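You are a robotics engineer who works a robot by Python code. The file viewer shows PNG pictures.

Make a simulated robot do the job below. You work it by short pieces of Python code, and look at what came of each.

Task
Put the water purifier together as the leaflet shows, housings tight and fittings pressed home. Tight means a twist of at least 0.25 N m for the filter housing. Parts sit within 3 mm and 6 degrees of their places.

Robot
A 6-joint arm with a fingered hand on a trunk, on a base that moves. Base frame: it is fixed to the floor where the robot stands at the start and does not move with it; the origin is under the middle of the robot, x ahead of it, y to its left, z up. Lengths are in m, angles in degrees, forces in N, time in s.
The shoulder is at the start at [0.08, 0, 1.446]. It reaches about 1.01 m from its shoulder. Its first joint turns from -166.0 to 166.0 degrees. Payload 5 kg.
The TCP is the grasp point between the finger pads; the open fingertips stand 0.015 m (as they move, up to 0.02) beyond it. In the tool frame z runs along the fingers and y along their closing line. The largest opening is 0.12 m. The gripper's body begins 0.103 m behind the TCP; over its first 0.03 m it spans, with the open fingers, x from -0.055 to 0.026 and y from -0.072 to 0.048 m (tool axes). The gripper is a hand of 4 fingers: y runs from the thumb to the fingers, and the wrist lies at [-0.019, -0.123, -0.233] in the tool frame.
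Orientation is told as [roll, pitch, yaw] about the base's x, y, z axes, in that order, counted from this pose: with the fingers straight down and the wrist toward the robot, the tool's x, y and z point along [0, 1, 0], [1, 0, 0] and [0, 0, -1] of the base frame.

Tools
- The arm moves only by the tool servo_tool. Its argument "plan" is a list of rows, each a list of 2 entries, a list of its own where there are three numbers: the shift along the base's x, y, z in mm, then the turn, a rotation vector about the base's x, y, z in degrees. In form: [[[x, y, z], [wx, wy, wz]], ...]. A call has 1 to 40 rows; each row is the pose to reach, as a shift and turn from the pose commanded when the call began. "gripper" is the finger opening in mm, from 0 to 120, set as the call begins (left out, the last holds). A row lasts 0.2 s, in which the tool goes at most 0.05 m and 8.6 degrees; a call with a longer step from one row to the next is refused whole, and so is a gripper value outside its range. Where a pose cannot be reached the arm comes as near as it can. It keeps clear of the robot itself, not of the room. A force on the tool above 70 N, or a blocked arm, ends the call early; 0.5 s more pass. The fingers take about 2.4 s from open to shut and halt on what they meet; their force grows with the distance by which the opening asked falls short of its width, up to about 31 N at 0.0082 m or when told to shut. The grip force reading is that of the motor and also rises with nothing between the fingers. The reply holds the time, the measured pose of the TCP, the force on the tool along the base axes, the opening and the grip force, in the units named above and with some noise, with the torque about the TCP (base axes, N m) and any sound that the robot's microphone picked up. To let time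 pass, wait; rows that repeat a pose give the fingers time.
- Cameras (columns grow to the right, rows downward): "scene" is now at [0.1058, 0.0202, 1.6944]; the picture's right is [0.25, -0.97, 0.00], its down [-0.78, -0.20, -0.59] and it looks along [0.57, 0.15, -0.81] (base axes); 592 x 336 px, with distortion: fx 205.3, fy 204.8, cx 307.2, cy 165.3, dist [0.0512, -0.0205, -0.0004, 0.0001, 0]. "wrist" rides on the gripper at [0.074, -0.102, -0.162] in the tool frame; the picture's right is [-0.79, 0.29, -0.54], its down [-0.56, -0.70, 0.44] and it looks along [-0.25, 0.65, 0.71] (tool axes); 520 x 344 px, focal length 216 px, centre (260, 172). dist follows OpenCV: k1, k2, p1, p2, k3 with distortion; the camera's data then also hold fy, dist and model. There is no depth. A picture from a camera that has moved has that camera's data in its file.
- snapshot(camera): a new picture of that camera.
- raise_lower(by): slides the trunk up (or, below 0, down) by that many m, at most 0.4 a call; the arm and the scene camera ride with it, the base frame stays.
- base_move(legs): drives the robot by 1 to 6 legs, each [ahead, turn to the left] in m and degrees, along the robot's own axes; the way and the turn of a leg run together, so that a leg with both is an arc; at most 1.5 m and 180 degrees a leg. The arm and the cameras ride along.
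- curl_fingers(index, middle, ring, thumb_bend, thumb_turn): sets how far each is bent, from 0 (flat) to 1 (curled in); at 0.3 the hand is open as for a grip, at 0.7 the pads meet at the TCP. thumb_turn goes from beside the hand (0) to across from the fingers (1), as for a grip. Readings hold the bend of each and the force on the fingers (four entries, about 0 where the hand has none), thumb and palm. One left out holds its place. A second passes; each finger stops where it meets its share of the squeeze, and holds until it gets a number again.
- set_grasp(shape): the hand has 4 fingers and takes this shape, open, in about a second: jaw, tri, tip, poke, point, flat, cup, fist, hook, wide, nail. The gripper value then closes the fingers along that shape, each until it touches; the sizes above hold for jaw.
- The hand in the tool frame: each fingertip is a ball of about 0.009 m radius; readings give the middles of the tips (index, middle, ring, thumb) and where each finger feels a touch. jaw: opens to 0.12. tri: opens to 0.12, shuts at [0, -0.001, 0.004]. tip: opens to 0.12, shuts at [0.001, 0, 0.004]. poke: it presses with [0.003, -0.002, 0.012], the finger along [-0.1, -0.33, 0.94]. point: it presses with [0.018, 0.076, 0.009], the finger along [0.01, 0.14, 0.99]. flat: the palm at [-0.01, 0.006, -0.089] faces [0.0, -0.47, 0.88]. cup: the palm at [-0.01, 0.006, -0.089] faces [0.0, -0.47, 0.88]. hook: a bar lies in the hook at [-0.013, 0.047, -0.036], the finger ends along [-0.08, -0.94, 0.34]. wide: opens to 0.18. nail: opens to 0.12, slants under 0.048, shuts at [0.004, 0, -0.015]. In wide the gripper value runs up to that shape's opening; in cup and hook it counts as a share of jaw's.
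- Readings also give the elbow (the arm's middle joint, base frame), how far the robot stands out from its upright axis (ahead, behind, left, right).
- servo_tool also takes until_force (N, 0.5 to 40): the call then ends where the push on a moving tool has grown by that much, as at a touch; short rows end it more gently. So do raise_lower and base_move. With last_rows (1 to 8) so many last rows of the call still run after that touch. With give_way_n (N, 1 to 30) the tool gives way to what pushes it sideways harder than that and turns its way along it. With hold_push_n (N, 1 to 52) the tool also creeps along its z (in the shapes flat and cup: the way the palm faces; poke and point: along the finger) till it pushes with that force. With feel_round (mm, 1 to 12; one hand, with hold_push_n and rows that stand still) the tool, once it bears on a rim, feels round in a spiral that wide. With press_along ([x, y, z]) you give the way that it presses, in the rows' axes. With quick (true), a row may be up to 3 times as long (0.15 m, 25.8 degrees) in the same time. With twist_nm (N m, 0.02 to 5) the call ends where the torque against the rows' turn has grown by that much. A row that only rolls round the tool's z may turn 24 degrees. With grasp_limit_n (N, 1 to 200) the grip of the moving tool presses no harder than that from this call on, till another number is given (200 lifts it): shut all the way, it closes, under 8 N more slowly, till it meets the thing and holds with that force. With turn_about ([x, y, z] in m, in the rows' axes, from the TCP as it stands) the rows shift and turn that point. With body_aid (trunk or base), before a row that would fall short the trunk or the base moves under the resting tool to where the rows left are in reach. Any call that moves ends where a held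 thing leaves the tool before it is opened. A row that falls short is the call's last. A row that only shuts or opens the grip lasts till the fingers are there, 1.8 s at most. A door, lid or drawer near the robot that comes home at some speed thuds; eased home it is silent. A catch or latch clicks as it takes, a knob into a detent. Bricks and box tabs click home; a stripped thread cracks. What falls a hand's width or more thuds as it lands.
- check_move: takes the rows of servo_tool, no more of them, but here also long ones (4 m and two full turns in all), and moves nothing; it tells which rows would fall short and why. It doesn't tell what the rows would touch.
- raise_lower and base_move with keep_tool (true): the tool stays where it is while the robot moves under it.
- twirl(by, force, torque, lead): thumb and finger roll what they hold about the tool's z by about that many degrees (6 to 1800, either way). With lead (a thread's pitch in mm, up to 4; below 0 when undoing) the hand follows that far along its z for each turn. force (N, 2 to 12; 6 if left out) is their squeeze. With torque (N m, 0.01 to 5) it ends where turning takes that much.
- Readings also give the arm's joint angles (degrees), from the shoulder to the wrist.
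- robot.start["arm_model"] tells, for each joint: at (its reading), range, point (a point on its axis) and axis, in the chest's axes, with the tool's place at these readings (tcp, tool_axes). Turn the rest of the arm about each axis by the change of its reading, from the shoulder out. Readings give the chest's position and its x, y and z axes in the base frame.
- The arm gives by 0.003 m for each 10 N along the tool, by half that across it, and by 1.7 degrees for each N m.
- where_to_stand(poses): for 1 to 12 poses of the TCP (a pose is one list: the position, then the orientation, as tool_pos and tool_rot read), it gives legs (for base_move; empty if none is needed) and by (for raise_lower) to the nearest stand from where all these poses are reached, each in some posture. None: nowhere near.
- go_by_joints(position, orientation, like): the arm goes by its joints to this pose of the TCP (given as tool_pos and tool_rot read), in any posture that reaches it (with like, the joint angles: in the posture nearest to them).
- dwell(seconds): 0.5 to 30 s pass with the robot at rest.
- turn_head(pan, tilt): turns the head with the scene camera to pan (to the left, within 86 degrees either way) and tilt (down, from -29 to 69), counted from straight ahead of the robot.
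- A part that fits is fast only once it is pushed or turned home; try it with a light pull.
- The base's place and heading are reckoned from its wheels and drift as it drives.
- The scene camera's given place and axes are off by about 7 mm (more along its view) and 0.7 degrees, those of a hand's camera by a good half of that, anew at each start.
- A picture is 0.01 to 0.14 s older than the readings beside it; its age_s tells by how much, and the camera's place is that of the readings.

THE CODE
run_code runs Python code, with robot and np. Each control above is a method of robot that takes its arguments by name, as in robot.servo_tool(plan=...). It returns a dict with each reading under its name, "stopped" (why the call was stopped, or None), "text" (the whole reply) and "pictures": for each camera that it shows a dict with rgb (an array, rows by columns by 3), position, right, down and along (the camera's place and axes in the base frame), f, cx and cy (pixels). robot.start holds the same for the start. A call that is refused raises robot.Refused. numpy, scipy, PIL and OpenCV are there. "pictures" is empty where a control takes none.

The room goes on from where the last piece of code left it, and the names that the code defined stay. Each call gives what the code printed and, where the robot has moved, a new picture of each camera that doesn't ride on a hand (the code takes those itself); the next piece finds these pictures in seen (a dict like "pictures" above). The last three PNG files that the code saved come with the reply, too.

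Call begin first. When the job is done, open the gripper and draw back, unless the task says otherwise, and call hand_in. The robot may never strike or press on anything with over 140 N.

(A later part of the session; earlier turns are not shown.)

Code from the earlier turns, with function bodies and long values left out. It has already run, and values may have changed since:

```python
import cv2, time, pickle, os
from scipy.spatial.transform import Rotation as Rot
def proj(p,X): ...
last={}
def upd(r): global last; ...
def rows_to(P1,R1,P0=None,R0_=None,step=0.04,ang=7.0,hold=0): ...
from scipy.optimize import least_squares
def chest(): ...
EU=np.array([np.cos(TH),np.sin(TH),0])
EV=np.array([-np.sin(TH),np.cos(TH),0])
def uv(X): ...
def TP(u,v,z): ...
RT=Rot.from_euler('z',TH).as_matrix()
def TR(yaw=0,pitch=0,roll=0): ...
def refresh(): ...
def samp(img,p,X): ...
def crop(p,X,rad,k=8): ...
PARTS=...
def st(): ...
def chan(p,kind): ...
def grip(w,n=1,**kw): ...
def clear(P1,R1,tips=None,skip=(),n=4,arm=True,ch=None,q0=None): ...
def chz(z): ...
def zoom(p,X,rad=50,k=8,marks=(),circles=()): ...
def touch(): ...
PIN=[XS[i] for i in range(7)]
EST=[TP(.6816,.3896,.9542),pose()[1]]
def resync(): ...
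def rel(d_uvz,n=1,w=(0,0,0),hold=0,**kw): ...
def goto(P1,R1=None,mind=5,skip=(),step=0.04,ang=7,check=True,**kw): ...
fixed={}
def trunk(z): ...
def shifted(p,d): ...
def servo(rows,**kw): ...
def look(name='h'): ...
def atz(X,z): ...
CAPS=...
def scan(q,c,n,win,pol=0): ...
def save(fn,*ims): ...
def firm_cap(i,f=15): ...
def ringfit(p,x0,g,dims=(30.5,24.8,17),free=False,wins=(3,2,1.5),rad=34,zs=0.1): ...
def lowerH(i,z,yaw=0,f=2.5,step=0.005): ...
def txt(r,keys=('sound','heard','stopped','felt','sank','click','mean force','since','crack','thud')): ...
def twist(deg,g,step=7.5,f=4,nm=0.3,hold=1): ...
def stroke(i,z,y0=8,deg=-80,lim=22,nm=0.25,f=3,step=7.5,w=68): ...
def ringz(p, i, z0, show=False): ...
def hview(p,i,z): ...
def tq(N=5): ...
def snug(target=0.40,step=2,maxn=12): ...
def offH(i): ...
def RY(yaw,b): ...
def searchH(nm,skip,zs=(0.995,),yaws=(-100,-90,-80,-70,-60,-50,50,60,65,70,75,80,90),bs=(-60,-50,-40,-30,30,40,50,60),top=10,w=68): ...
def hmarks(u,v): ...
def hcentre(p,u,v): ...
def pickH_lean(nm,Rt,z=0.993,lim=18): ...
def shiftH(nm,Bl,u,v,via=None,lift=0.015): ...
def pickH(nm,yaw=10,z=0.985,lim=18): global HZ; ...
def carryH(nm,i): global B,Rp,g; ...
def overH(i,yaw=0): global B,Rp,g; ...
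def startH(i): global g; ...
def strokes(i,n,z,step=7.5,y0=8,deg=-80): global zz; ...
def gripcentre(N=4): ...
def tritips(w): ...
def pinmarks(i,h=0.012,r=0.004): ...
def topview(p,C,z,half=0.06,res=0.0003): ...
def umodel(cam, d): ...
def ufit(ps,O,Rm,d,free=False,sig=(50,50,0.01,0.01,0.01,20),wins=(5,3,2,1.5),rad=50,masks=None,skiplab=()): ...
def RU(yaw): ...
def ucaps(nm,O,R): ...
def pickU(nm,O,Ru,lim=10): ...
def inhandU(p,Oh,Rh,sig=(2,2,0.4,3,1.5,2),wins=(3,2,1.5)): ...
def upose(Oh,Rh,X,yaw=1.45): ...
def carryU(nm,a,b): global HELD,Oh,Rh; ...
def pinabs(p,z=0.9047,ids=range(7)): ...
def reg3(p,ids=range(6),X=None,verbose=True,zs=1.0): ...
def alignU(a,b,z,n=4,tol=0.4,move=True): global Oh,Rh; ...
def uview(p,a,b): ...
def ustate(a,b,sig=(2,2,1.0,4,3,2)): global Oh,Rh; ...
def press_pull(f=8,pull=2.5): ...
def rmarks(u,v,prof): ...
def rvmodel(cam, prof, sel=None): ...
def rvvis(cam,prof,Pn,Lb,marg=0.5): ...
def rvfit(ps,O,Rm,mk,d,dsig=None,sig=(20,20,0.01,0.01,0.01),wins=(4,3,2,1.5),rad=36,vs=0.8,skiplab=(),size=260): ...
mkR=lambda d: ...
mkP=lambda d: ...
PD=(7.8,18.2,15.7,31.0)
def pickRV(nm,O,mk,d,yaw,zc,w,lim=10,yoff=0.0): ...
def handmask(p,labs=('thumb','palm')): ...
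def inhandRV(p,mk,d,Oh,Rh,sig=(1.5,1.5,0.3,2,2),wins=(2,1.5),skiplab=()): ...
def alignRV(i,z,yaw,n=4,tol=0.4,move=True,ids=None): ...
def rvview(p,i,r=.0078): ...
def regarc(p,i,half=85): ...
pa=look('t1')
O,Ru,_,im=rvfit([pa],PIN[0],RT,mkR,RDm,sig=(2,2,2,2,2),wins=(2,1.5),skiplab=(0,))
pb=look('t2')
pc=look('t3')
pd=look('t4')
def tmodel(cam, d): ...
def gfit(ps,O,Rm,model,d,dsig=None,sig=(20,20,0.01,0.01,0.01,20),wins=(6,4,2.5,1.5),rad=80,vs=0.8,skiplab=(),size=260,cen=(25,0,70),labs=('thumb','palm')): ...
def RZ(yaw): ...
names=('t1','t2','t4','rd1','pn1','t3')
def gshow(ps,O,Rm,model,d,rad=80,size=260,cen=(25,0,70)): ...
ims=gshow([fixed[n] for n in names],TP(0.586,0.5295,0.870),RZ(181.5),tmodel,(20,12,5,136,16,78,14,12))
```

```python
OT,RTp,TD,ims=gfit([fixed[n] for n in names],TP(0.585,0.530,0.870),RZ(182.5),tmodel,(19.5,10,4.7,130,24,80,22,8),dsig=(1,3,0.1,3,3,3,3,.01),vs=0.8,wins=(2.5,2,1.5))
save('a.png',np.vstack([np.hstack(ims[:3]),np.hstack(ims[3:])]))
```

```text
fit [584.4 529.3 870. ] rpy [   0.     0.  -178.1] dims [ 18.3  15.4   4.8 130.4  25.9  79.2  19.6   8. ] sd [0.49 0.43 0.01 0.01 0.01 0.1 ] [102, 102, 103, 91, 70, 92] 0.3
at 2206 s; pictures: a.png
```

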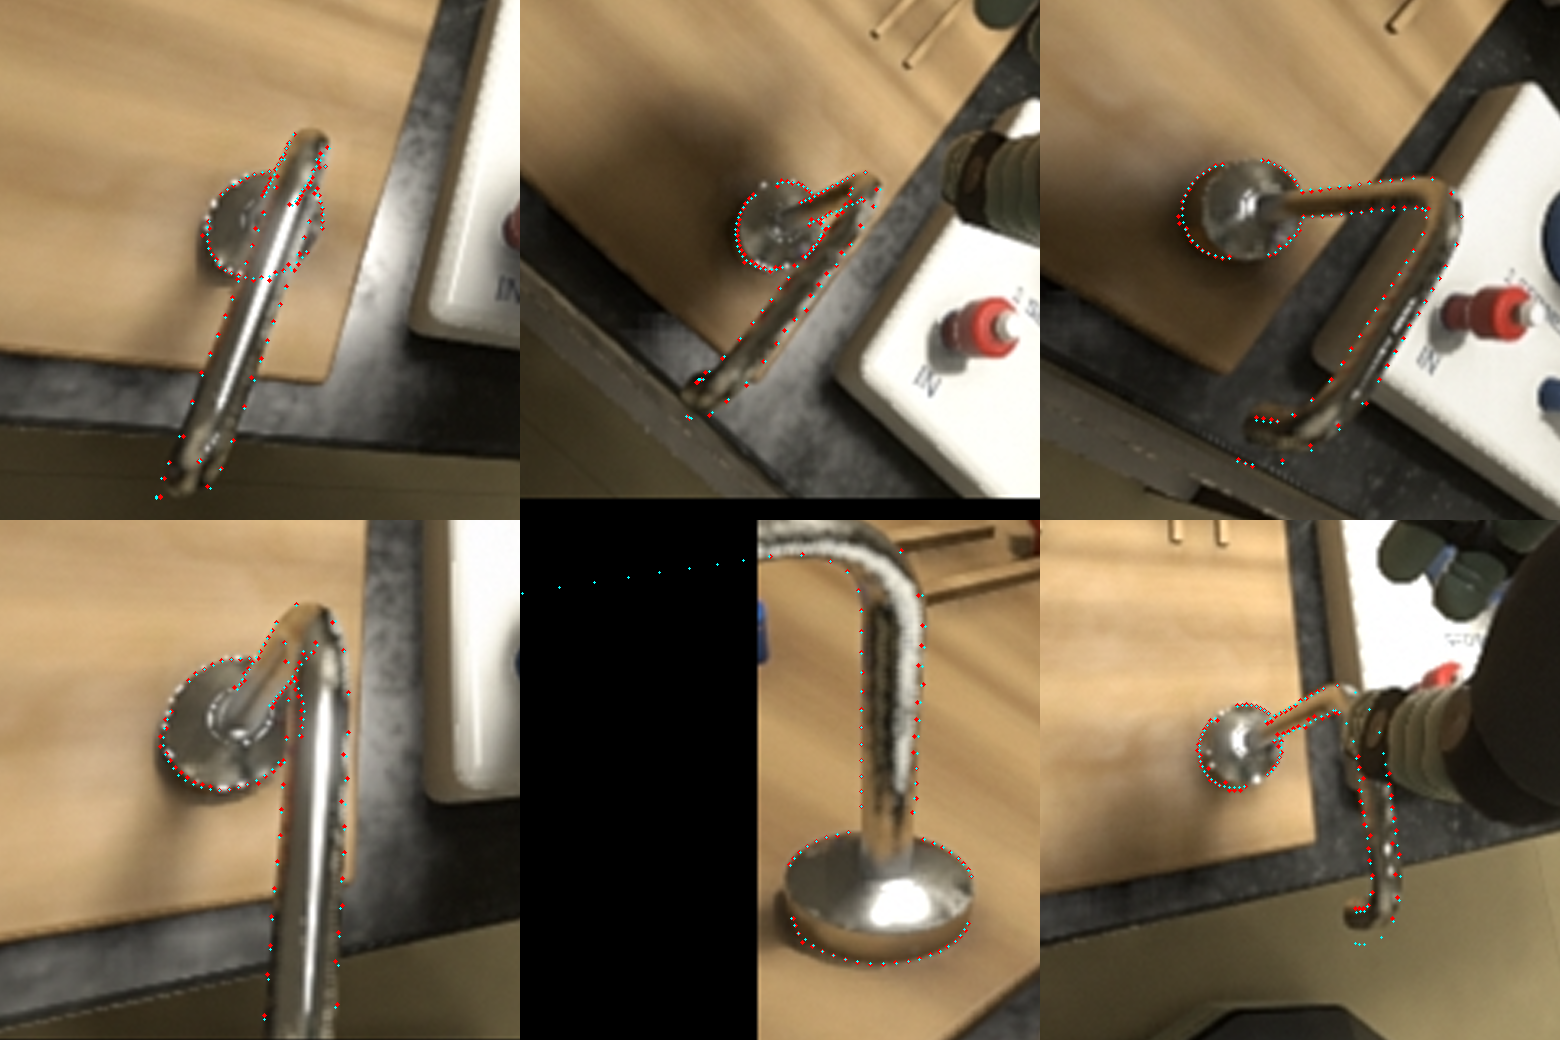

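```python
TD=(19.0,12,4.8,130.4,26,77,19,8)
OT=TP(0.5845,0.5294,0.870); RTp=RZ(181.9); OUTp=PIN[6]; RTo=RZ(181.45)
def tgrasp(O,Rm,sgn,tilt,b=0,xg=0.031):
    # pinch across the arm; tilt about the arm's axis
    yaw=Rot.from_matrix(RT.T@Rm).as_euler('xyz',degrees=True)[2]%360-180+90*sgn
    R=TR(yaw,tilt)@Rot.from_euler('y',b,degrees=True).as_matrix()
    return O+Rm@np.array([xg,0,0.1304+0.001])-R@np.array([0,-0.0008,0.0043]),R
for sgn in (1,-1):
    for tilt in (-30,-15,0,15,30):
        out=[]
        for O,Rm in ((OT,RTp),(OUTp,RTo)):
            P,R=tgrasp(O,Rm,sgn,tilt)
            for dz,ch in ((0,1.50),(0.05,1.555)):
                c,q=clear(P+[0,0,dz],R,tritips(24),skip=['tapH','tapV','tapE','tapF'],n=1,ch=chz(ch)); out.append((c[0][:2],q[[0,1,3,4,5,6]].astype(int).tolist()))
        print(sgn,tilt,out)
```

```text
1 -30 [((56, 'k1'), [17, 7, 97, 67, -95, -77]), ((94, 'k1'), [17, 7, 96, 67, -94, -78]), ((49, 'k3'), [61, 38, 54, 62, -130, -107]), ((68, 'k3'), [61, 38, 53, 61, -129, -108])]
1 -15 [((72, 'redIn'), [11, 9, 103, 52, -99, -68]), ((106, 'redIn'), [11, 9, 103, 52, -98, -69]), ((38, 'k3'), [57, 33, 72, 53, -130, -103]), ((64, 'k3'), [57, 33, 71, 52, -130, -104])]
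1 0 [((74, 'redIn'), [3, 12, 106, 37, -105, -62]), ((110, 'redIn'), [3, 12, 106, 37, -104, -62]), ((27, 'k3'), [53, 30, 85, 40, -130, -102]), ((61, 'k3'), [53, 29, 85, 40, -130, -103])]
1 15 [((78, 'redIn'), [-5, 16, 105, 22, -111, -58]), ((114, 'redIn'), [-5, 16, 104, 22, -110, -59]), ((16, 'k3'), [47, 26, 95, 25, -130, -104]), ((56, 'k3'), [47, 26, 95, 25, -129, -104])]
1 30 [((82, 'redIn'), [-12, 21, 99, 7, -116, -57]), ((120, 'redIn'), [-12, 20, 99, 7, -115, -57]), ((11, 'k3'), [40, 23, 102, 8, -127, -107]), ((43, 'k3'), [40, 23, 102, 8, -127, -107])]
-1 -30 [((79, 'redIn'), [-32, 34, 56, -57, -134, 114]), ((117, 'redIn'), [-32, 34, 55, -56, -134, 115]), ((47, 'k3'), [14, 7, 103, -69, -101, 73]), ((64, 'k3'), [14, 7, 102, -69, -101, 73])]
-1 -15 [((74, 'redIn'), [-29, 28, 75, -49, -134, 111]), ((112, 'redIn'), [-29, 28, 74, -49, -134, 112]), ((52, 'k3'), [20, 9, 109, -55, -105, 65]), ((68, 'k3'), [20, 9, 109, -55, -105, 66])]
-1 0 [((70, 'redIn'), [-25, 23, 89, -38, -133, 111]), ((107, 'redIn'), [-25, 23, 89, -37, -132, 111]), ((58, 'k3'), [28, 12, 112, -40, -112, 60]), ((69, 'k3'), [28, 12, 112, -39, -111, 61])]
-1 15 [((68, 'redIn'), [-19, 19, 101, -23, -131, 113]), ((103, 'redIn'), [-19, 19, 100, -23, -130, 113]), ((62, 'k3'), [37, 16, 112, -24, -118, 58]), ((72, 'k3'), [37, 16, 111, -24, -117, 59])]
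-1 30 [((63, 'redIn'), [-12, 15, 108, -8, -126, 115]), ((96, 'k1'), [-12, 14, 108, -8, -125, 115]), ((64, 'k3'), [45, 20, 107, -8, -123, 59]), ((75, 'k3'), [45, 19, 107, -7, -123, 59])]
at 2206 s; pictures: none, as the robot has not moved
```

```python
c0,C0=chest()
for back in (0,0.08,0.14,0.2):
  for sgn,tilt,b in ((1,-10,0),(1,-10,-12),(-1,0,0),(-1,0,12),(1,0,0),(1,0,-12)):
        out=[]
        for O,Rm in ((OT,RTp),(OUTp,RTo)):
            P,R=tgrasp(O,Rm,sgn,tilt,b)
            for dz,ch in ((0,1.53),(0.06,1.555)):
                c,q=clear(P+[0,0,dz],R,tritips(24),skip=['tapH','tapV','tapE','tapF'],n=1,ch=(atz(c0-C0[:,0]*back,ch),C0)); out.append((c[0][0],np.nan_to_num(q[[1,3,5]],nan=999).astype(int).tolist()))
        print(back,sgn,tilt,b,out)
```

```text
0 1 -10 0 [(72, [9, 101, -97]), (115, [10, 105, -101]), (34, [31, 73, -127]), (68, [32, 77, -131])]
0 1 -10 -12 [(72, [2, 109, -88]), (115, [4, 113, -92]), (46, [25, 83, -123]), (70, [27, 87, -126])]
0 -1 0 0 [(70, [22, 86, -129]), (115, [24, 90, -134]), (58, [11, 109, -108]), (74, [13, 113, -112])]
0 -1 0 12 [(72, [17, 92, -124]), (117, [19, 96, -128]), (62, [4, 116, -99]), (74, [6, 120, -104])]
0 1 0 0 [(74, [11, 103, -101]), (118, [13, 107, -105]), (27, [28, 82, -127]), (66, [30, 86, -131])]
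0 1 0 -12 [(74, [5, 111, -92]), (118, [6, 115, -97]), (38, [23, 91, -122]), (67, [24, 95, -126])]
0.08 1 -10 0 [(72, [20, 85, -93]), (115, [21, 90, -97]), (34, [39, 58, -119]), (68, [40, 63, -122])]
0.08 1 -10 -12 [(72, [13, 95, -85]), (115, [14, 100, -89]), (46, [32, 71, -115]), (70, [33, 76, -118])]
0.08 -1 0 0 [(70, [34, 67, -121]), (115, [34, 72, -126]), (58, [20, 96, -107]), (74, [22, 99, -111])]
0.08 -1 0 12 [(72, [28, 76, -117]), (117, [28, 80, -121]), (62, [13, 104, -99]), (74, [15, 108, -103])]
0.08 1 0 0 [(74, [22, 87, -96]), (118, [23, 91, -101]), (27, [36, 68, -119]), (66, [37, 72, -123])]
0.08 1 0 -12 [(74, [15, 97, -89]), (118, [17, 100, -94]), (38, [30, 80, -115]), (67, [31, 84, -119])]
0.14 1 -10 0 [(72, [29, 71, -89]), (115, [30, 76, -93]), (34, [49, 41, -110]), (68, [48, 48, -114])]
0.14 1 -10 -12 [(72, [22, 83, -82]), (115, [23, 87, -86]), (46, [39, 59, -108]), (70, [39, 64, -112])]
0.14 -1 0 0 [(70, [45, 46, -112]), (115, [45, 53, -118]), (58, [28, 83, -105]), (74, [29, 87, -109])]
0.14 -1 0 12 [(72, [37, 60, -110]), (117, [37, 65, -115]), (62, [20, 93, -97]), (74, [22, 97, -102])]
0.14 1 0 0 [(74, [31, 72, -92]), (118, [32, 76, -96]), (27, [44, 54, -111]), (66, [45, 59, -116])]
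0.14 1 0 -12 [(74, [24, 84, -85]), (118, [25, 88, -90]), (38, [36, 69, -109]), (67, [37, 73, -113])]
0.2 1 -10 0 [(72, [40, 51, -82]), (115, [40, 58, -87]), (34, [999, 999, 999]), (68, [999, 999, 999])]
0.2 1 -10 -12 [(72, [31, 68, -77]), (115, [31, 73, -81]), (46, [48, 42, -100]), (70, [48, 49, -104])]
0.2 -1 0 0 [(70, [999, 999, 999]), (115, [999, 999, 999]), (58, [36, 69, -101]), (74, [37, 73, -105])]
0.2 -1 0 12 [(72, [50, 34, -99]), (117, [49, 43, -105]), (62, [28, 81, -95]), (74, [30, 84, -99])]
0.2 1 0 0 [(74, [42, 52, -84]), (118, [42, 58, -89]), (27, [57, 28, -99]), (66, [55, 37, -105])]
0.2 1 0 -12 [(74, [33, 68, -80]), (118, [34, 73, -85]), (38, [44, 54, -101]), (67, [44, 59, -105])]
at 2206 s; pictures: none, as the robot has not moved
```

```python
for back in (0.16,0.18):
  for tilt in (0,-8):
    for ch in (1.50,1.555):
        out=[]
        for O in (OT,OT+[0,0,.1],TP(0.60,0.30,0.97),TP(0.61,0.14,0.97),atz(OUTp,0.96),OUTp):
            P,R=tgrasp(O,RTo,1,tilt)
            c,q=clear(P,R,tritips(24),skip=['tapH','tapV','tapE','tapF'],n=1,ch=(atz(c0-C0[:,0]*back,ch),C0)); out.append((c[0][0],np.nan_to_num(q[[1,3,5]],nan=999).astype(int).tolist()))
        print(back,tilt,ch,out)
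upd(robot.turn_head(pan=-85,tilt=62)); a=robot.snapshot(camera='scene')['pictures']['scene']['rgb']
upd(robot.turn_head(pan=85,tilt=62)); b=robot.snapshot(camera='scene')['pictures']['scene']['rgb']
upd(robot.turn_head(pan=0,tilt=50)); save('a.png',b,a)
```

```text
0.16 0 1.5 [(74, [35, 71, -93]), (139, [39, 80, -104]), (84, [38, 82, -117]), (71, [44, 70, -122]), (64, [49, 59, -118]), (27, [48, 52, -112])]
0.16 0 1.555 [(74, [34, 63, -86]), (139, [36, 76, -98]), (84, [35, 78, -112]), (71, [42, 65, -116]), (64, [48, 52, -112]), (27, [48, 42, -104])]
0.16 -8 1.5 [(73, [33, 70, -91]), (137, [37, 81, -101]), (83, [37, 80, -115]), (73, [45, 64, -120]), (65, [51, 51, -117]), (33, [51, 43, -111])]
0.16 -8 1.555 [(73, [33, 62, -84]), (137, [34, 76, -96]), (83, [35, 75, -110]), (73, [44, 58, -115]), (65, [51, 43, -111]), (33, [54, 26, -101])]
0.18 0 1.5 [(74, [38, 64, -91]), (139, [42, 75, -102]), (84, [40, 78, -115]), (71, [47, 65, -119]), (64, [52, 53, -115]), (27, [51, 45, -109])]
0.18 0 1.555 [(74, [38, 56, -83]), (139, [39, 70, -96]), (84, [38, 73, -110]), (71, [45, 59, -113]), (64, [51, 45, -109]), (27, [53, 33, -100])]
0.18 -8 1.5 [(73, [36, 64, -89]), (137, [40, 75, -99]), (83, [40, 75, -113]), (73, [48, 59, -118]), (65, [55, 44, -114]), (33, [55, 33, -107])]
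0.18 -8 1.555 [(73, [36, 55, -82]), (137, [37, 70, -94]), (83, [38, 70, -108]), (73, [47, 52, -112]), (65, [55, 33, -107]), (33, [999, 999, 999])]
at 2213 s; pictures: scene, a.png
```

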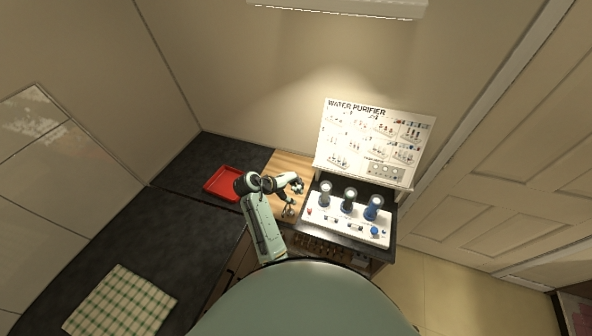

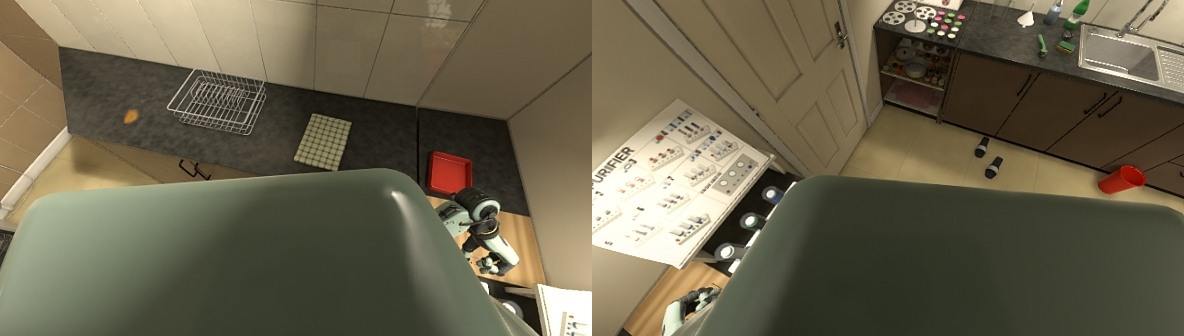

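```python
upd(robot.turn_head(pan=0,tilt=45))
goto(TP(0.66,0.53,1.11),TR(20),step=0.03)
goto(TP(0.76,0.60,1.12),TR(30),step=0.03)
for k in range(3):
    t0=last['clock']; r=upd(robot.base_move(legs=[[-0.06,0]])); print(round(last['clock']-t0,1),last['robot x, y, heading'],r['stopped']); txt(r)
    if r['stopped']: break
resync(); st()
p=look('bb2'); save('a.png',p['rgb'])
```

```text
1.6 [0.1113, 0.2102, -3.1] None
[]
1.6 [0.0507, 0.2138, -3.3] None
[]
1.6 [-0.0076, 0.2191, -3.1] None
[]
t 2223.4 uvz [ 593.9  539.9 1121.3] r/p/yaw [ 0.2  0.  29.8] F [ 0.1  0.1 -0.1] T [0.02 0.01 0.  ] w 0.0316 g 0.1 ff [0.0, 0.0, 0.1, 0.0, 0.0, 0.0]
at 2223 s; pictures: scene, a.png
```

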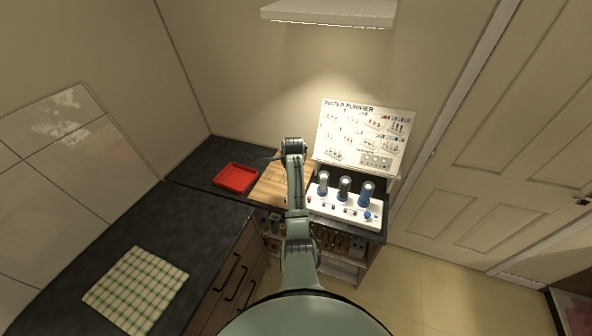

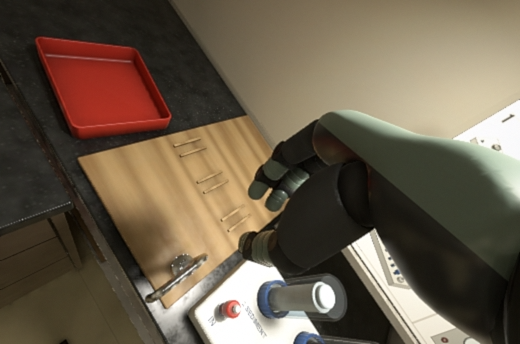

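```python
trunk(1.555)
P,R=tgrasp(TP(0.60,0.45,0.975),RTo,1,0); goto(P,R,step=0.03)
p=look('o0'); print(pinabs(p,ids=(6,)))
P,R=tgrasp(TP(0.605,0.25,0.975),RTo,1,0); goto(P,R,step=0.035); p1=look('o1'); print(pinabs(p1,ids=(6,)))
P,R=tgrasp(atz(OUTp,0.96),RTo,1,0); goto(P,R,step=0.03); p2=look('o2'); print(pinabs(p2,ids=(6,)))
P,R=tgrasp(atz(OUTp,0.925),RTo,1,0); goto(P,R,step=0.02); p3=look('o3'); print(pinabs(p3,ids=(6,)),last['joint angles']); st()
print(robot.check_move(plan=[[[0,0,-25],[0,0,0]]])['text'][:200])
save('a.png',cv2.resize(np.vstack([np.hstack([p['rgb'],p1['rgb']]),np.hstack([p2['rgb'],p3['rgb']])]),None,fx=1.5,fy=1.5,interpolation=cv2.INTER_CUBIC))
```

```text
{}
{}
{6: (array([626.5,  99.3]), np.float64(9.0))}
{6: (array([626.9,  98.3]), np.float64(8.8))} [40.9, 50.8, 0.0, 40.0, 35.5, -104.1, -108.0]
t 2233.4 uvz [ 596.6   99.2 1061.5] r/p/yaw [-0.2 -0.5 91. ] F [0.4 0.2 0.2] T [0.01 0.01 0.03] w 0.0316 g 0.2 ff [0.0, 0.0, 0.0, 0.0, 0.0, 0.0] 
every row is in reach
fingertips at the last pose, as now bent (base frame): [[0.587, -0.111, 1.031], [0.608, -0.12, 1.032], [0.616, -0.159, 1.101], [0.579, -0.163, 1.032]]
at 2233 s; pictures: scene, a.png
```

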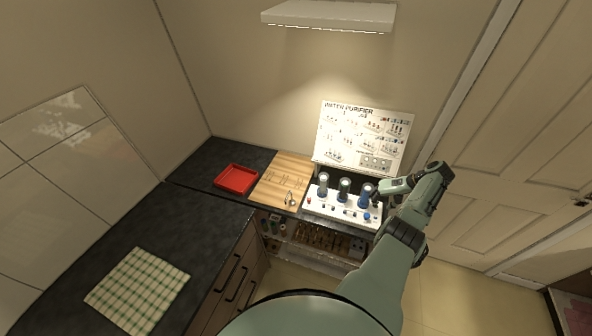

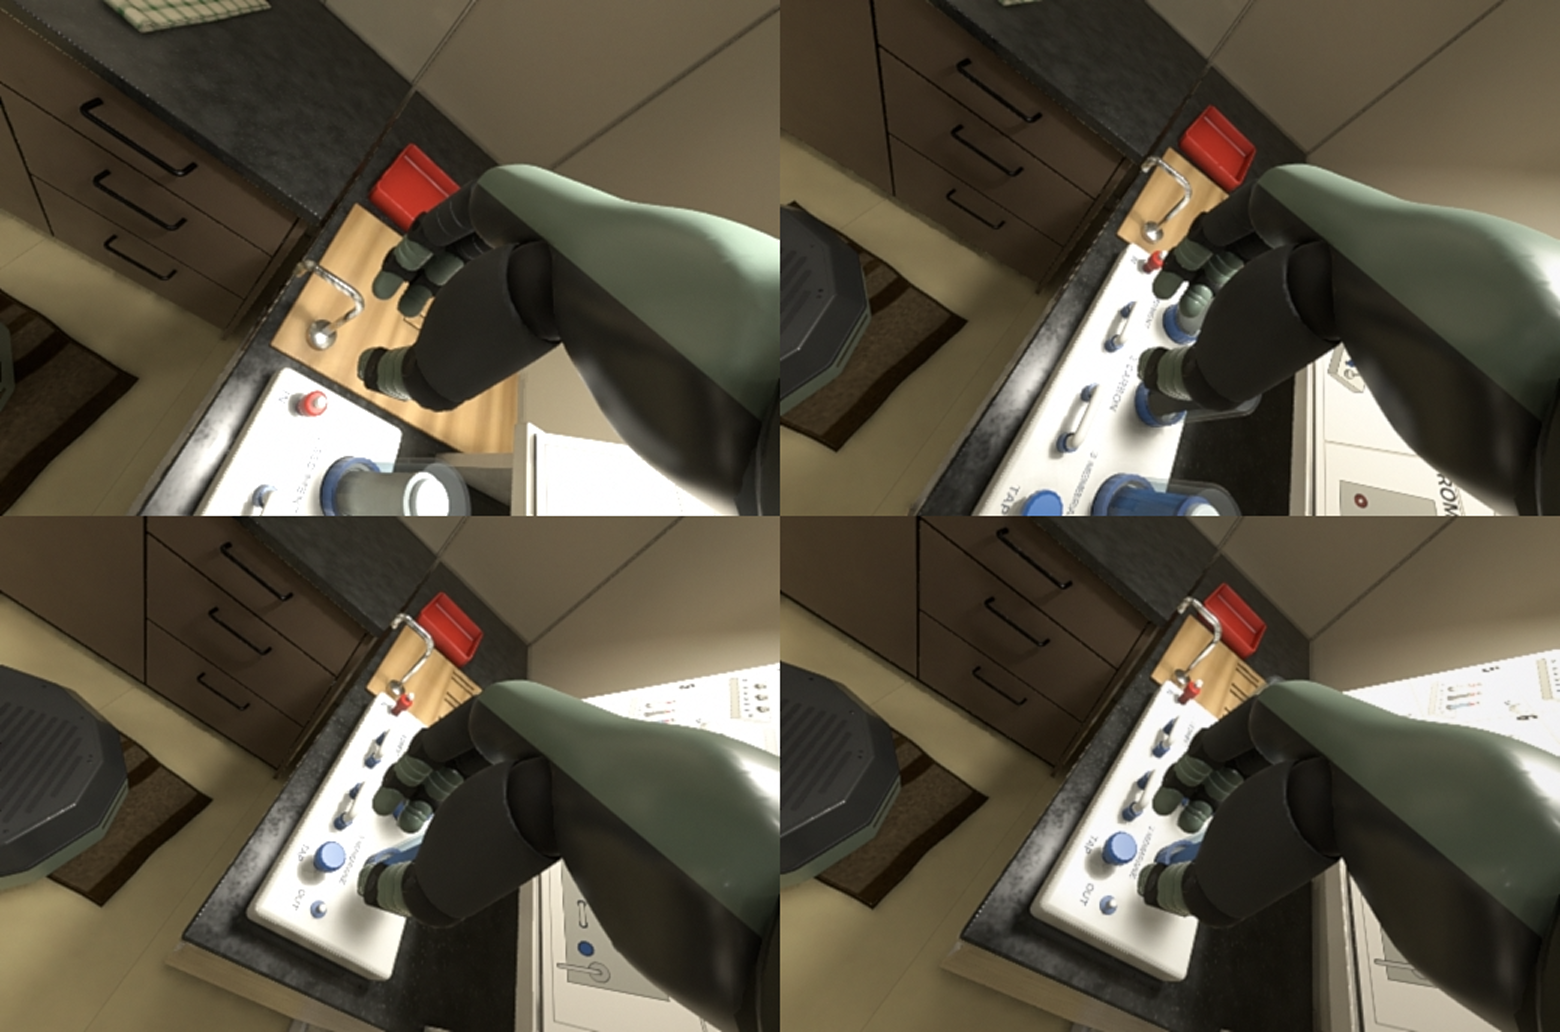

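```python
REF=reg3(p3,ids=(6,))
for O in (atz(OUTp,0.96),TP(0.605,0.25,0.975),TP(0.60,0.45,0.975),OT+[0,0,0.07]):
    goto(*tgrasp(O,RTo,1,0),step=0.035)
trunk(1.53); grip(28)
goto(*tgrasp(OT+[0,0,0.035],RTp,1,0),step=0.02,skip=['tapH'])
p=look('t5'); O_,R_,_,ims=gfit([p],OT,RTp,tmodel,TD,wins=(2.5,2,1.5),skiplab=(6,),rad=70,size=420,labs=('thumb','palm','f0','f1'))
save('a.png',ims[0],gshow([p],OT,RTp,tmodel,TD,rad=70,size=420)[0])
```

```text
reg [6] [ 0.1 -0.5  0. ] res 0.0
fit [585.1 529.3 870. ] rpy [  -0.     0.  -177.3] dims [ 19.   12.    4.8 130.4  26.   77.   19.    8. ] sd [0.15 0.13 0.01 0.01 0.01 0.2 ] [80] 0.2
at 2244 s; pictures: scene, a.png
```

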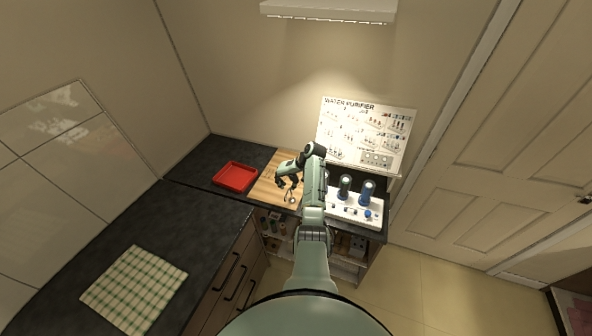

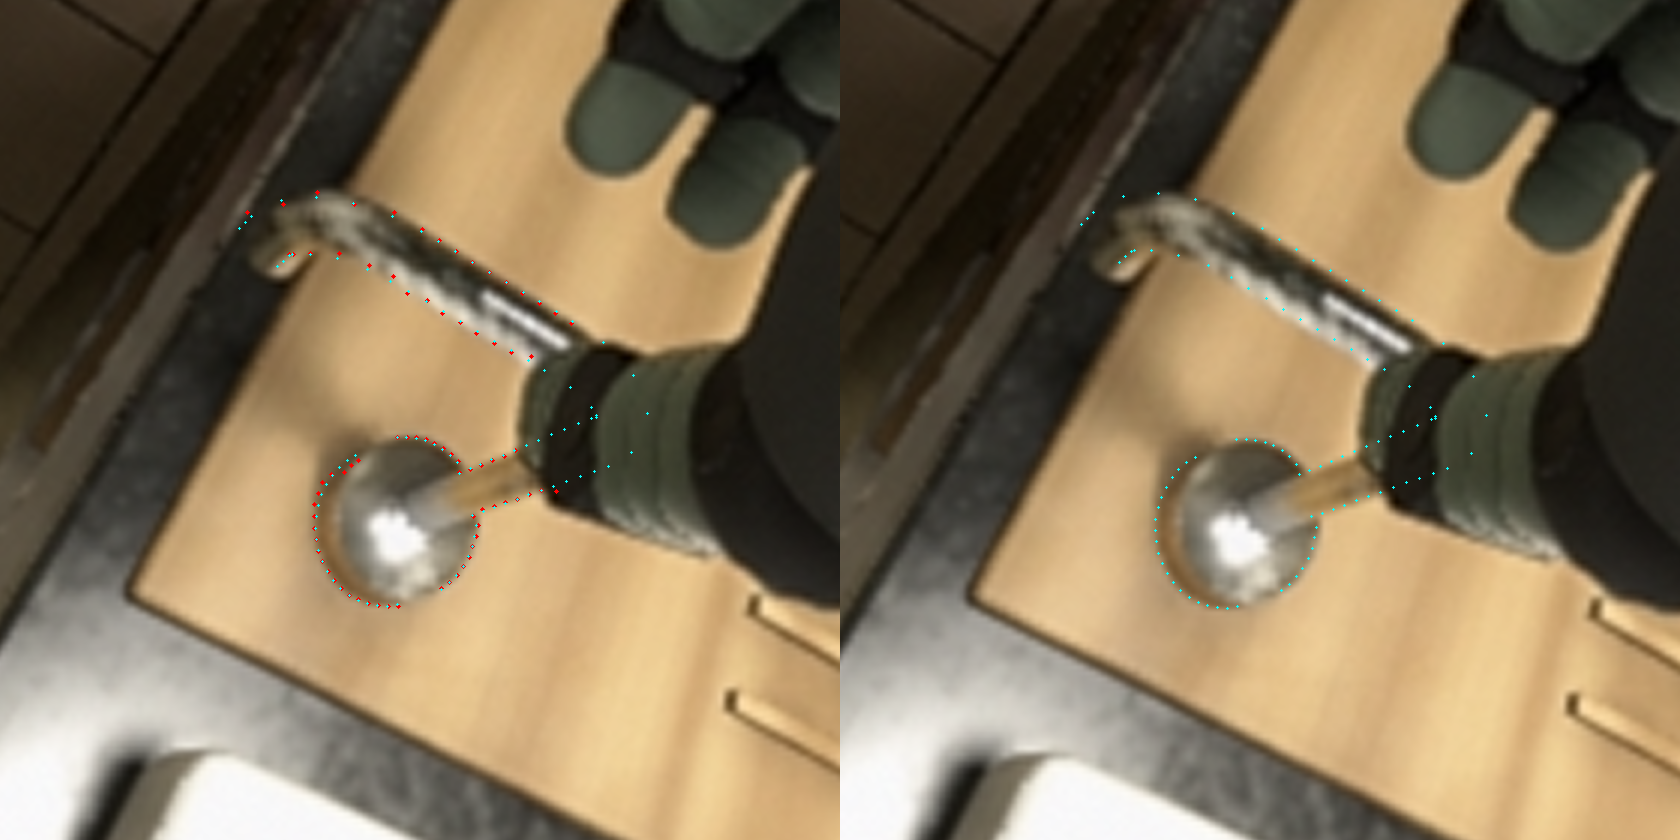

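```python
TD=(19.0,12,4.8,130.4,26,74,18,8)
O_=(O_+OT)/2; R_=RZ(182.3)
P,R=tgrasp(O_,R_,1,0)
r=servo(rows_to(P,R,EST[0],EST[1],step=0.004,hold=1),until_force=1.5); refresh(); st(); assert not r['stopped']
for k in range(3):
    p=look('t6'); O2_,R2_,_,ims=gfit([p],O_,R_,tmodel,TD,wins=(2,1.5),skiplab=(6,),rad=70,size=350)
    P,R=tgrasp(O2_,R2_,1,0); d=uv(P-EST[0])*1000; print(d.round(1))
    if abs(d[1])<0.8 and abs(d[0])<2.5 or k==2: break
    rel((d[0]*.7,d[1]*.8,0),1,hold=1); refresh()
grip(0,1,grasp_limit_n=7); refresh(); st()
grip(0,1,grasp_limit_n=20); refresh(); st(); print(last['fingertips'],touch())
p=look('t7'); O3,R3,_,im2=gfit([p],O2_,R2_,tmodel,TD,sig=(3,3,0.3,2,2,3),wins=(2,1.5),skiplab=(6,),rad=70,size=350)
P,R=p['tool']; Oh,Rh=R.T@(O3-P),R.T@R3; print(Oh*1000, R.T@(O2_-P)*1000)
save('a.png',ims[0],im2[0])
```

```text
t 2247.0 uvz [ 552.9  530.  1006.8] r/p/yaw [-0.3 -0.1 92.6] F [-0.2 -0.   0.3] T [ 0.   -0.01  0.  ] w 0.0284 g 0.0 ff [0.0, 0.0, 0.0, 0.0, 0.0, 0.0] 
fit [584.2 528.6 870. ] rpy [  -0.     0.  -177.7] dims [ 19.   12.    4.8 130.4  26.   74.   18.    8. ] sd [0.18 0.13 0.01 0.01 0.01 0.28] [71] 0.31
[ 0.3 -1.7 -0.8]
fit [585.1 529.  870. ] rpy [  -0.     0.  -177.4] dims [ 19.   12.    4.8 130.4  26.   74.   18.    8. ] sd [0.23 0.15 0.01 0.01 0.01 0.23] [69] 0.31
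[-0.3 -0.1 -0.7]
t 2250.2 uvz [ 554.9  529.2 1006.2] r/p/yaw [-0.2 -0.1 92.6] F [0.3 0.2 0.2] T [0.03 0.   0.01] w 0.006 g 7.2 ff [3.5, 3.2, 0.0, 0.0, 6.4, 0.0] 
t 2251.4 uvz [ 555.   529.1 1006.3] r/p/yaw [-0.3 -0.1 92.6] F [-0.2  0.2  0.1] T [ 0.02 -0.03 -0.03] w 0.0045 g 20.2 ff [9.2, 8.5, 0.0, 0.1, 17.7, 0.0] 
[[0.0107, 0.0086, 0.005], [-0.0126, 0.0089, 0.005], [-0.0329, -0.0054, -0.0779], [0.0004, -0.0143, 0.0032]] ['touch: [[0.0106, 0.0032, 0.0047], [-0.0116, 0.0032, 0.0047], -, [-0.0002, -0.0067, 0.0035]]']
fit [585.4 528.9 870. ] rpy [  -0.5   -0.5 -179.6] dims [ 19.   12.    4.8 130.4  26.   74.   18.    8. ] sd [0.24 0.17 0.29 0.23 0.17 0.6 ] [76] 0.24
[-30.0949  -1.0777 136.5034] [-29.8076  -0.9828 136.5299]
at 2251 s; pictures: scene, a.png
```

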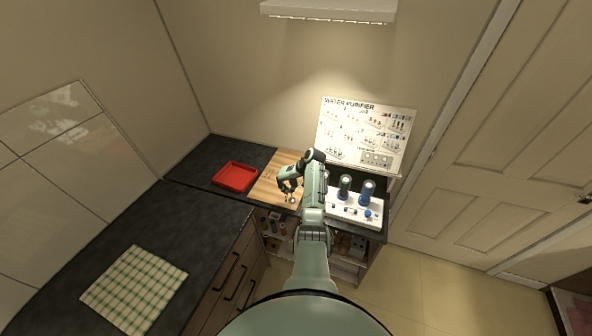

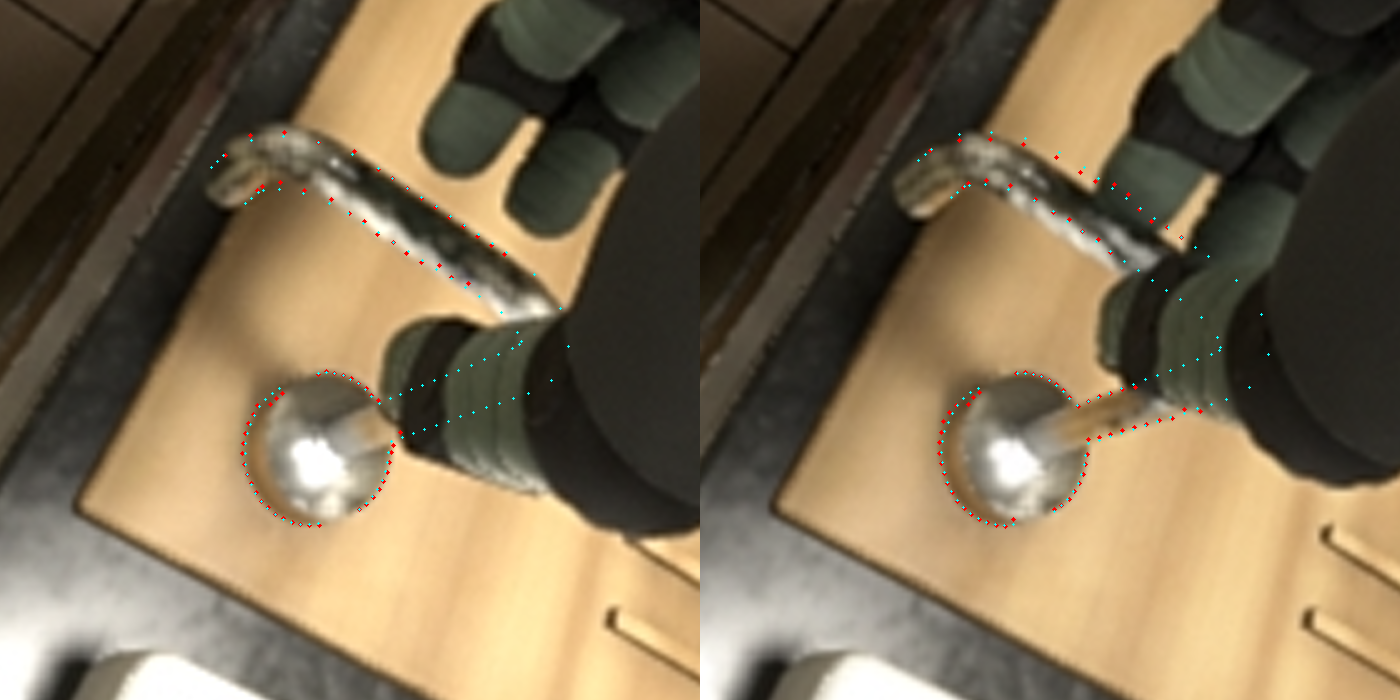

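```python
for k in ('tapV','tapH','tapE'): CAPS.pop(k)
PARTS.pop('tapF')
rel((0,0,22),5,hold=1); refresh(); st()
def inhandT(p,Oh,Rh,sig=(2,2,0.2,1.5,1.5,2),wins=(2.5,1.5),skiplab=(6,)):
    P,R=p['tool']; O,Ru,_,im=gfit([p],P+R@Oh,R@Rh,tmodel,TD,sig=sig,wins=wins,skiplab=skiplab,rad=60,size=420,labs=('thumb','palm','f0','f1'))
    Oh2,Rh2=R.T@(O-P),R.T@Ru; print('  in hand',(Oh2*1000).round(1),'arm at grip',((Oh2+Rh2@[0.03,0,.1304])*1000).round(1),'x',Rh2[:,0].round(3),'z',Rh2[:,2].round(3)); return Oh2,Rh2,im[0]
Oh=np.array([-0.030,-0.0012,0.1365]); z_=np.array([0.0,-0.0026,0.0061])-(Oh+[0.03,0,0]); z_/=np.linalg.norm(z_); x_=np.array([1.,0,0]); Rh=np.c_[x_,np.cross(z_,x_),z_]
p=look('t8'); b=gshow([p],p['tool'][0]+p['tool'][1]@Oh,p['tool'][1]@Rh,tmodel,TD,rad=60,size=420)[0]
Oh,Rh,im=inhandT(p,Oh,Rh); save('a.png',b,im)
```

```text
t 2253.3 uvz [ 554.7  528.8 1028.1] r/p/yaw [-0.2 -0.1 92.6] F [-0.   0.2 -0.8] T [ 0.04 -0.02  0.01] w 0.0044 g 20.3 ff [9.1, 8.4, 0.1, 0.0, 17.5, 0.1] 
fit [584.  529.  891.9] rpy [  -1.8    0.  -179.5] dims [ 19.   12.    4.8 130.4  26.   74.   18.    8. ] sd [0.18 0.16 0.2  0.21 0.16 0.43] [74] 0.17
  in hand [-28.7  -0.9 136.5] arm at grip [ 1.  -3.5  6. ] x [ 0.999  0.037 -0.004] z [-0.002 -0.029 -1.   ]
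at 2253 s; pictures: scene, a.png
```

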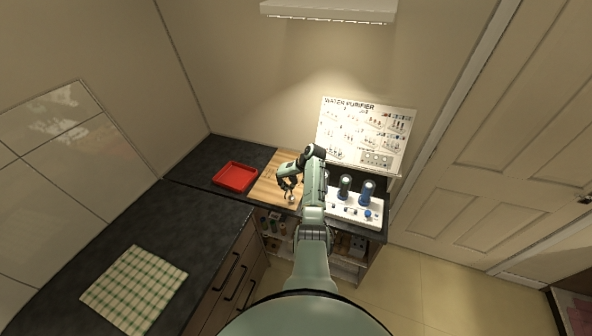

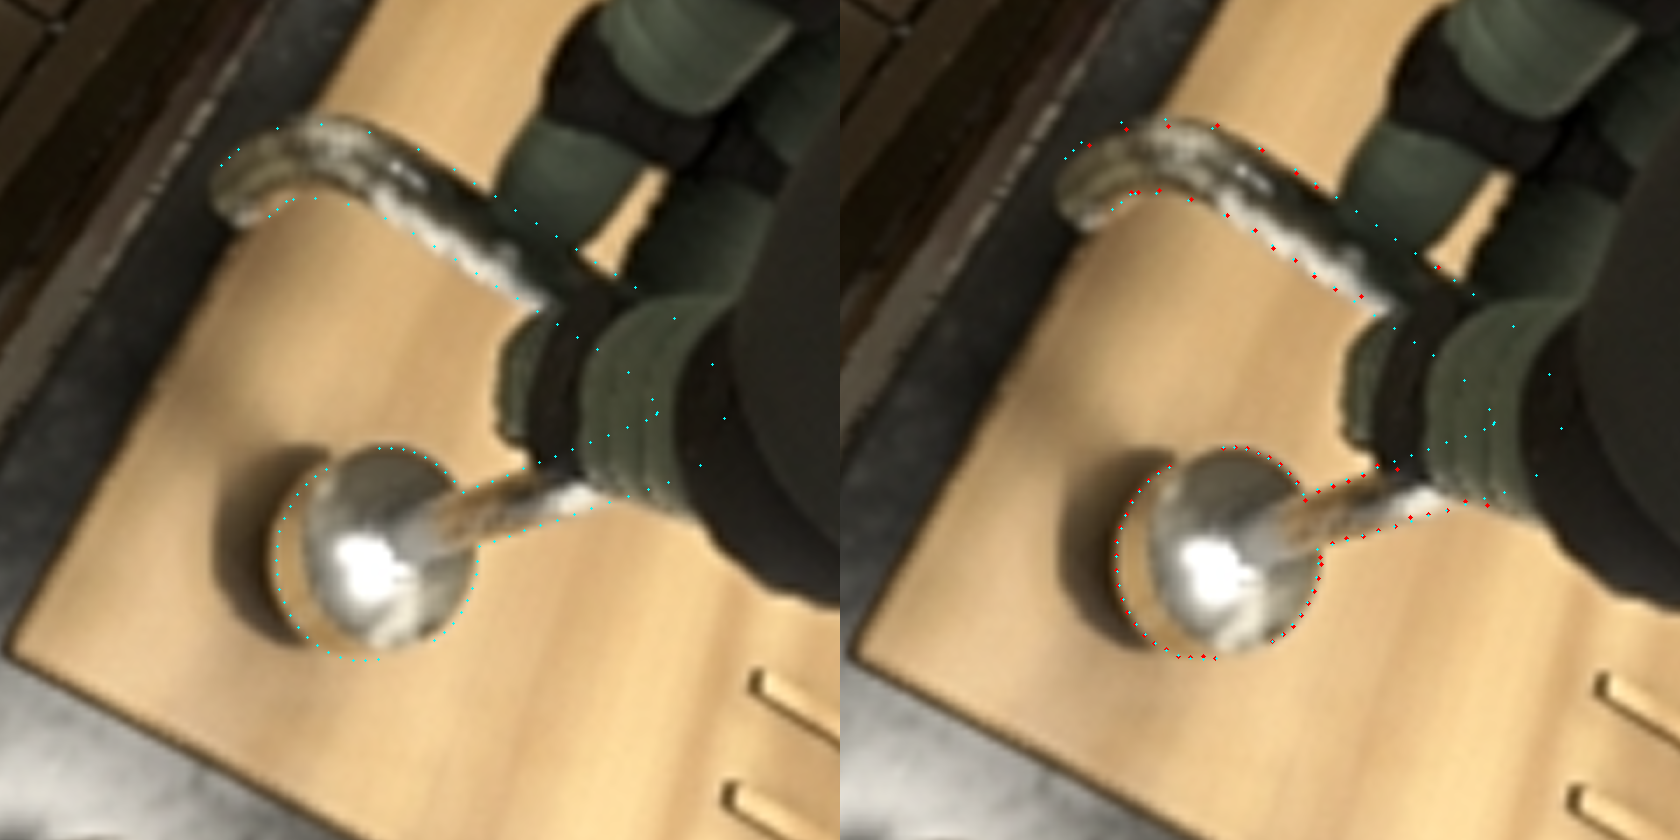

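```python
Rh=Rot.from_matrix([Rh,np.c_[x_,np.cross(z_,x_),z_]]).mean().as_matrix()
HELD=[(Oh+Rh@np.array([a*.011,b*.011,.008]),0.009,'held') for a,b in ((1,0),(0,1),(-1,0),(0,-1))]+[(Oh+Rh[:,2]*h,0.006,'held') for h in (.03,.05,.07,.09,.11)]
def tpose(X,yaw=181.45):
    Rt=RZ(yaw)@Rh.T; return X-Rt@Oh,Rt
trunk(1.555)
goto(*tpose(TP(0.585,0.53,0.98)),step=0.02)
goto(*tpose(TP(0.595,0.40,0.98)),step=0.02)
goto(*tpose(TP(0.605,0.25,0.975)),step=0.02)
goto(*tpose(TP(0.612,0.125,0.965)),step=0.02)
goto(*tpose(TP(0.627,0.085,0.955)),step=0.015); st()
p=look('t9'); Oh,Rh,im=inhandT(p,Oh,Rh); print(pinabs(p,ids=(6,))); save('a.png',im,p['rgb'])
```

```text
t 2266.0 uvz [ 599.8   85.9 1091.1] r/p/yaw [-0.1  1.1 92.5] F [ 0.2  0.2 -0.9] T [-0.01  0.02  0.03] w 0.0035 g 20.6 ff [9.4, 9.0, 0.1, 0.1, 18.5, 0.0] 
fit [627.7  83.6 954.3] rpy [  -0.3   -0.6 -178.6] dims [ 19.   12.    4.8 130.4  26.   74.   18.    8. ] sd [0.2  0.18 0.22 0.2  0.16 0.4 ] [73] 0.23
  in hand [-28.1  -0.8 136.5] arm at grip [ 0.3 -3.5  5.8] x [ 1.     0.02  -0.013] z [-0.013 -0.025 -1.   ]
{}
at 2266 s; pictures: scene, a.png
```

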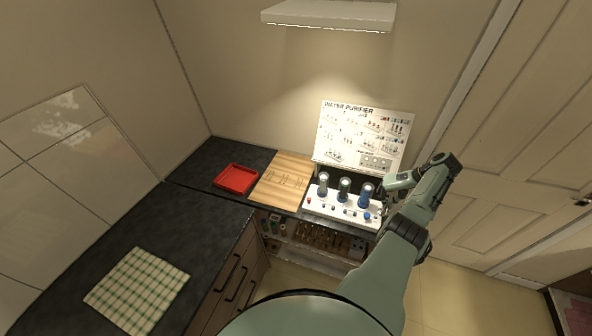

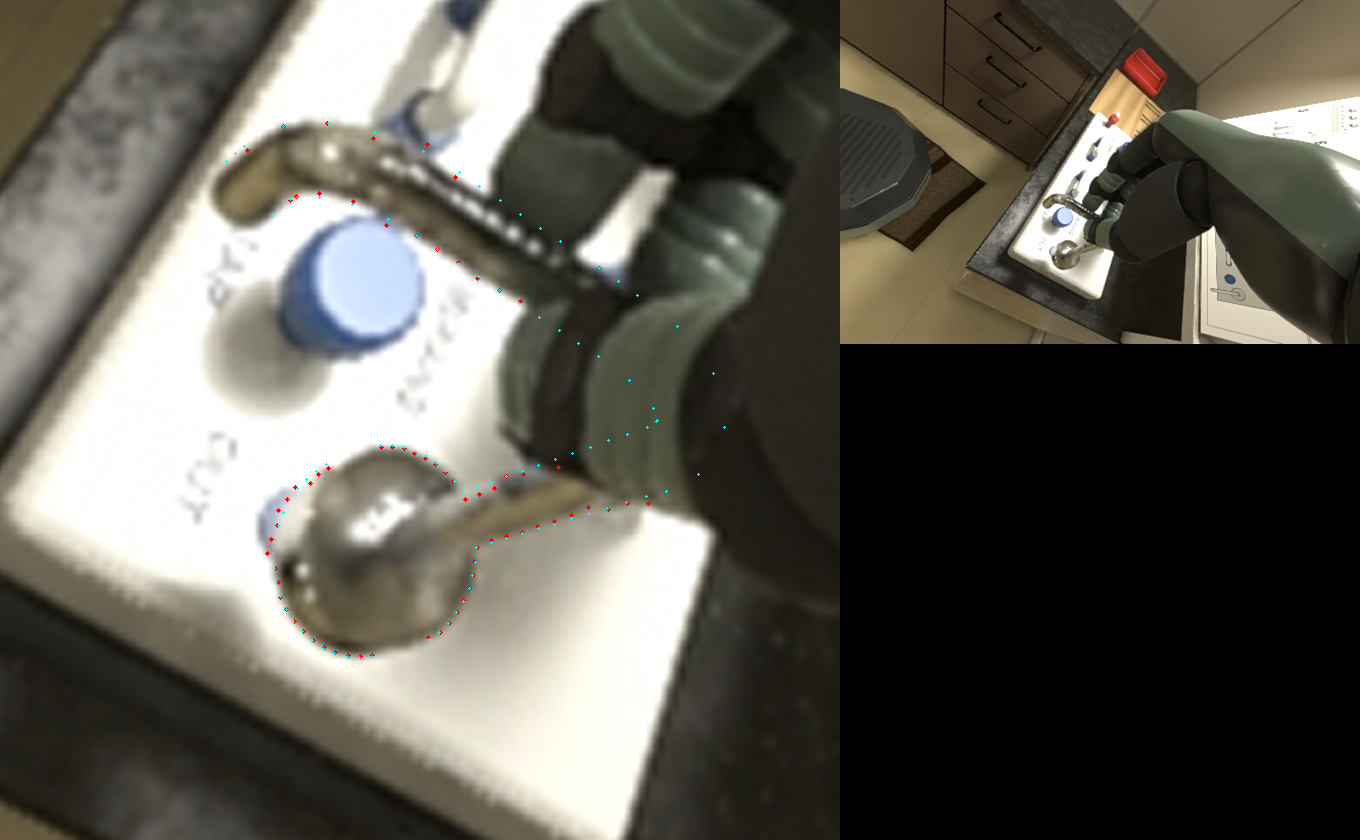

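```python
def knobpos(p): 
    import io,contextlib
    with contextlib.redirect_stdout(io.StringIO()): O,_,_,_=rvfit([p],PIN[5],RT,mkP,PD,wins=(2.5,1.5,1.2),skiplab=(0,))
    return O
def textoff(p,C=None):
    C=TP(0.598,0.098,0.9047) if C is None else C
    a=np.arange(-0.008,0.0081,0.0005); b=np.arange(-0.016,0.0161,0.0005); G=C+a[:,None,None]*EU+b[None,:,None]*EV
    from scipy.ndimage import gaussian_filter
    def patch(q,d):
        v=samp(chan(q,'lum'),q,G+d); v=v-gaussian_filter(v,6,mode='nearest'); return (v-v.mean())/v.std()
    T=patch(REF,np.zeros(3)); best=max(((patch(p,TP(i/1000,j/1000,0))*T).mean(),i,j) for i in range(-3,4) for j in range(-3,4))
    o=least_squares(lambda x:(patch(p,TP(x[0]/1000,x[1]/1000,0))-T).ravel(),[best[1]+.01,best[2]+.01],diff_step=None,x_scale=1,method='lm')
    return o.x,round(1-o.cost/T.size,2)
K0=knobpos(REF); print(uv(K0)*1000, uv(knobpos(reg3(fixed['o2'],ids=(6,),verbose=False)))*1000); resync()
def regK(p):
    dk=uv(knobpos(p)-K0)[:2]*1000; dt,c=textoff(p); print('  knob',dk.round(2),'text',dt.round(2),c)
    d=(dk+dt)/2 if c>0.7 and np.linalg.norm(dk-dt)<1.5 else dk
    d=TP(d[0]/1000,d[1]/1000,0); EST[0]=EST[0]-d; return shifted(p,d)
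p=regK(look())
goto(*tpose(atz(OUTp,0.935)),step=0.008,skip=['manifold'])
def alignT(n=4,tol=0.45):
    global Oh,Rh
    for k in range(n):
        p=regK(look()); O2,R2,im=inhandT(p,Oh,Rh,sig=(1,1,0.05,0.5,0.5,0.7),wins=(1.8,1.3)); Oh=(Oh+O2)/2; Rh=Rot.from_matrix([Rh,R2]).mean().as_matrix()
        P,R=p['tool']; d=uv(P+R@Oh-OUTp)*1000; e=Rot.from_matrix(RZ(181.45).T@R@Rh).as_euler('xyz',degrees=True); print(' off',d.round(2),e.round(1))
        if np.hypot(d[0],d[1])<tol or k==n-1: break
        gk=0.9 if np.hypot(d[0],d[1])>2 else 0.65
        rel((-gk*d[0],-gk*d[1],0),1,hold=1); refresh()
    return p,im,d
p,im,d=alignT(2)
rel((0,0,-(d[2]-17)),4,hold=1); refresh()
p,im,d=alignT(); st(); save('a.png',im,zoom(p,OUTp,45,9,[],[(OUTp,.019),(OUTp,.0087)]))
```

```text
[605.5589 143.2078 904.6999] [605.7394 142.853  904.6999]
  knob [-0.47 -0.05] text [-0.54 -0.25] 0.78
  knob [ 0.1  -0.81] text [ 0.36 -0.53] 0.82
fit [626.4  99.1 935.3] rpy [   0.1    0.2 -179.1] dims [ 19.   12.    4.8 130.4  26.   74.   18.    8. ] sd [0.18 0.18 0.05 0.17 0.16 0.35] [74] 0.24
  in hand [-27.9  -1.2 136.5] arm at grip [ 0.7 -3.5  5.8] x [ 1.     0.027 -0.011] z [-0.011 -0.024 -1.   ]
 off [-0.35  0.43 30.6 ] [ 0.1  0.1 -0.3]
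  knob [ 0.53 -1.13] text [ 0.63 -0.71] 0.84
fit [629.1  99.6 934.9] rpy [  0.1   0.8 179.5] dims [ 19.   12.    4.8 130.4  26.   74.   18.    8. ] sd [0.21 0.15 0.05 0.16 0.15 0.3 ] [75] 0.19
  in hand [-29.8  -2.  136.6] arm at grip [ 0.2 -3.4  6.2] x [ 0.999  0.052 -0.001] z [ 0.    -0.023 -1.   ]
 off [ 1.41  1.23 30.16] [ 0.1  0.5 -1.1]
  knob [ 0.77 -0.2 ] text [ 0.86 -0.12] 0.81
fit [627.3  98.2 921.9] rpy [  0.2   0.8 179.8] dims [ 19.   12.    4.8 130.4  26.   74.   18.    8. ] sd [0.18 0.16 0.05 0.17 0.15 0.32] [74] 0.2
  in hand [-29.7  -2.1 136.6] arm at grip [ 0.3 -3.4  6.2] x [ 0.999  0.047 -0.001] z [ 0.    -0.021 -1.   ]
 off [ 0.1  -0.34 17.23] [ 0.2  0.7 -1.4]
t 2271.0 uvz [ 595.3  101.5 1058.5] r/p/yaw [-0.9  1.4 92.5] F [ 0.2 -0.1 -0.7] T [0.01 0.03 0.  ] w 0.0036 g 20.2 ff [9.7, 7.9, 0.1, 0.0, 17.4, 0.1]
at 2271 s; pictures: scene, a.png
```

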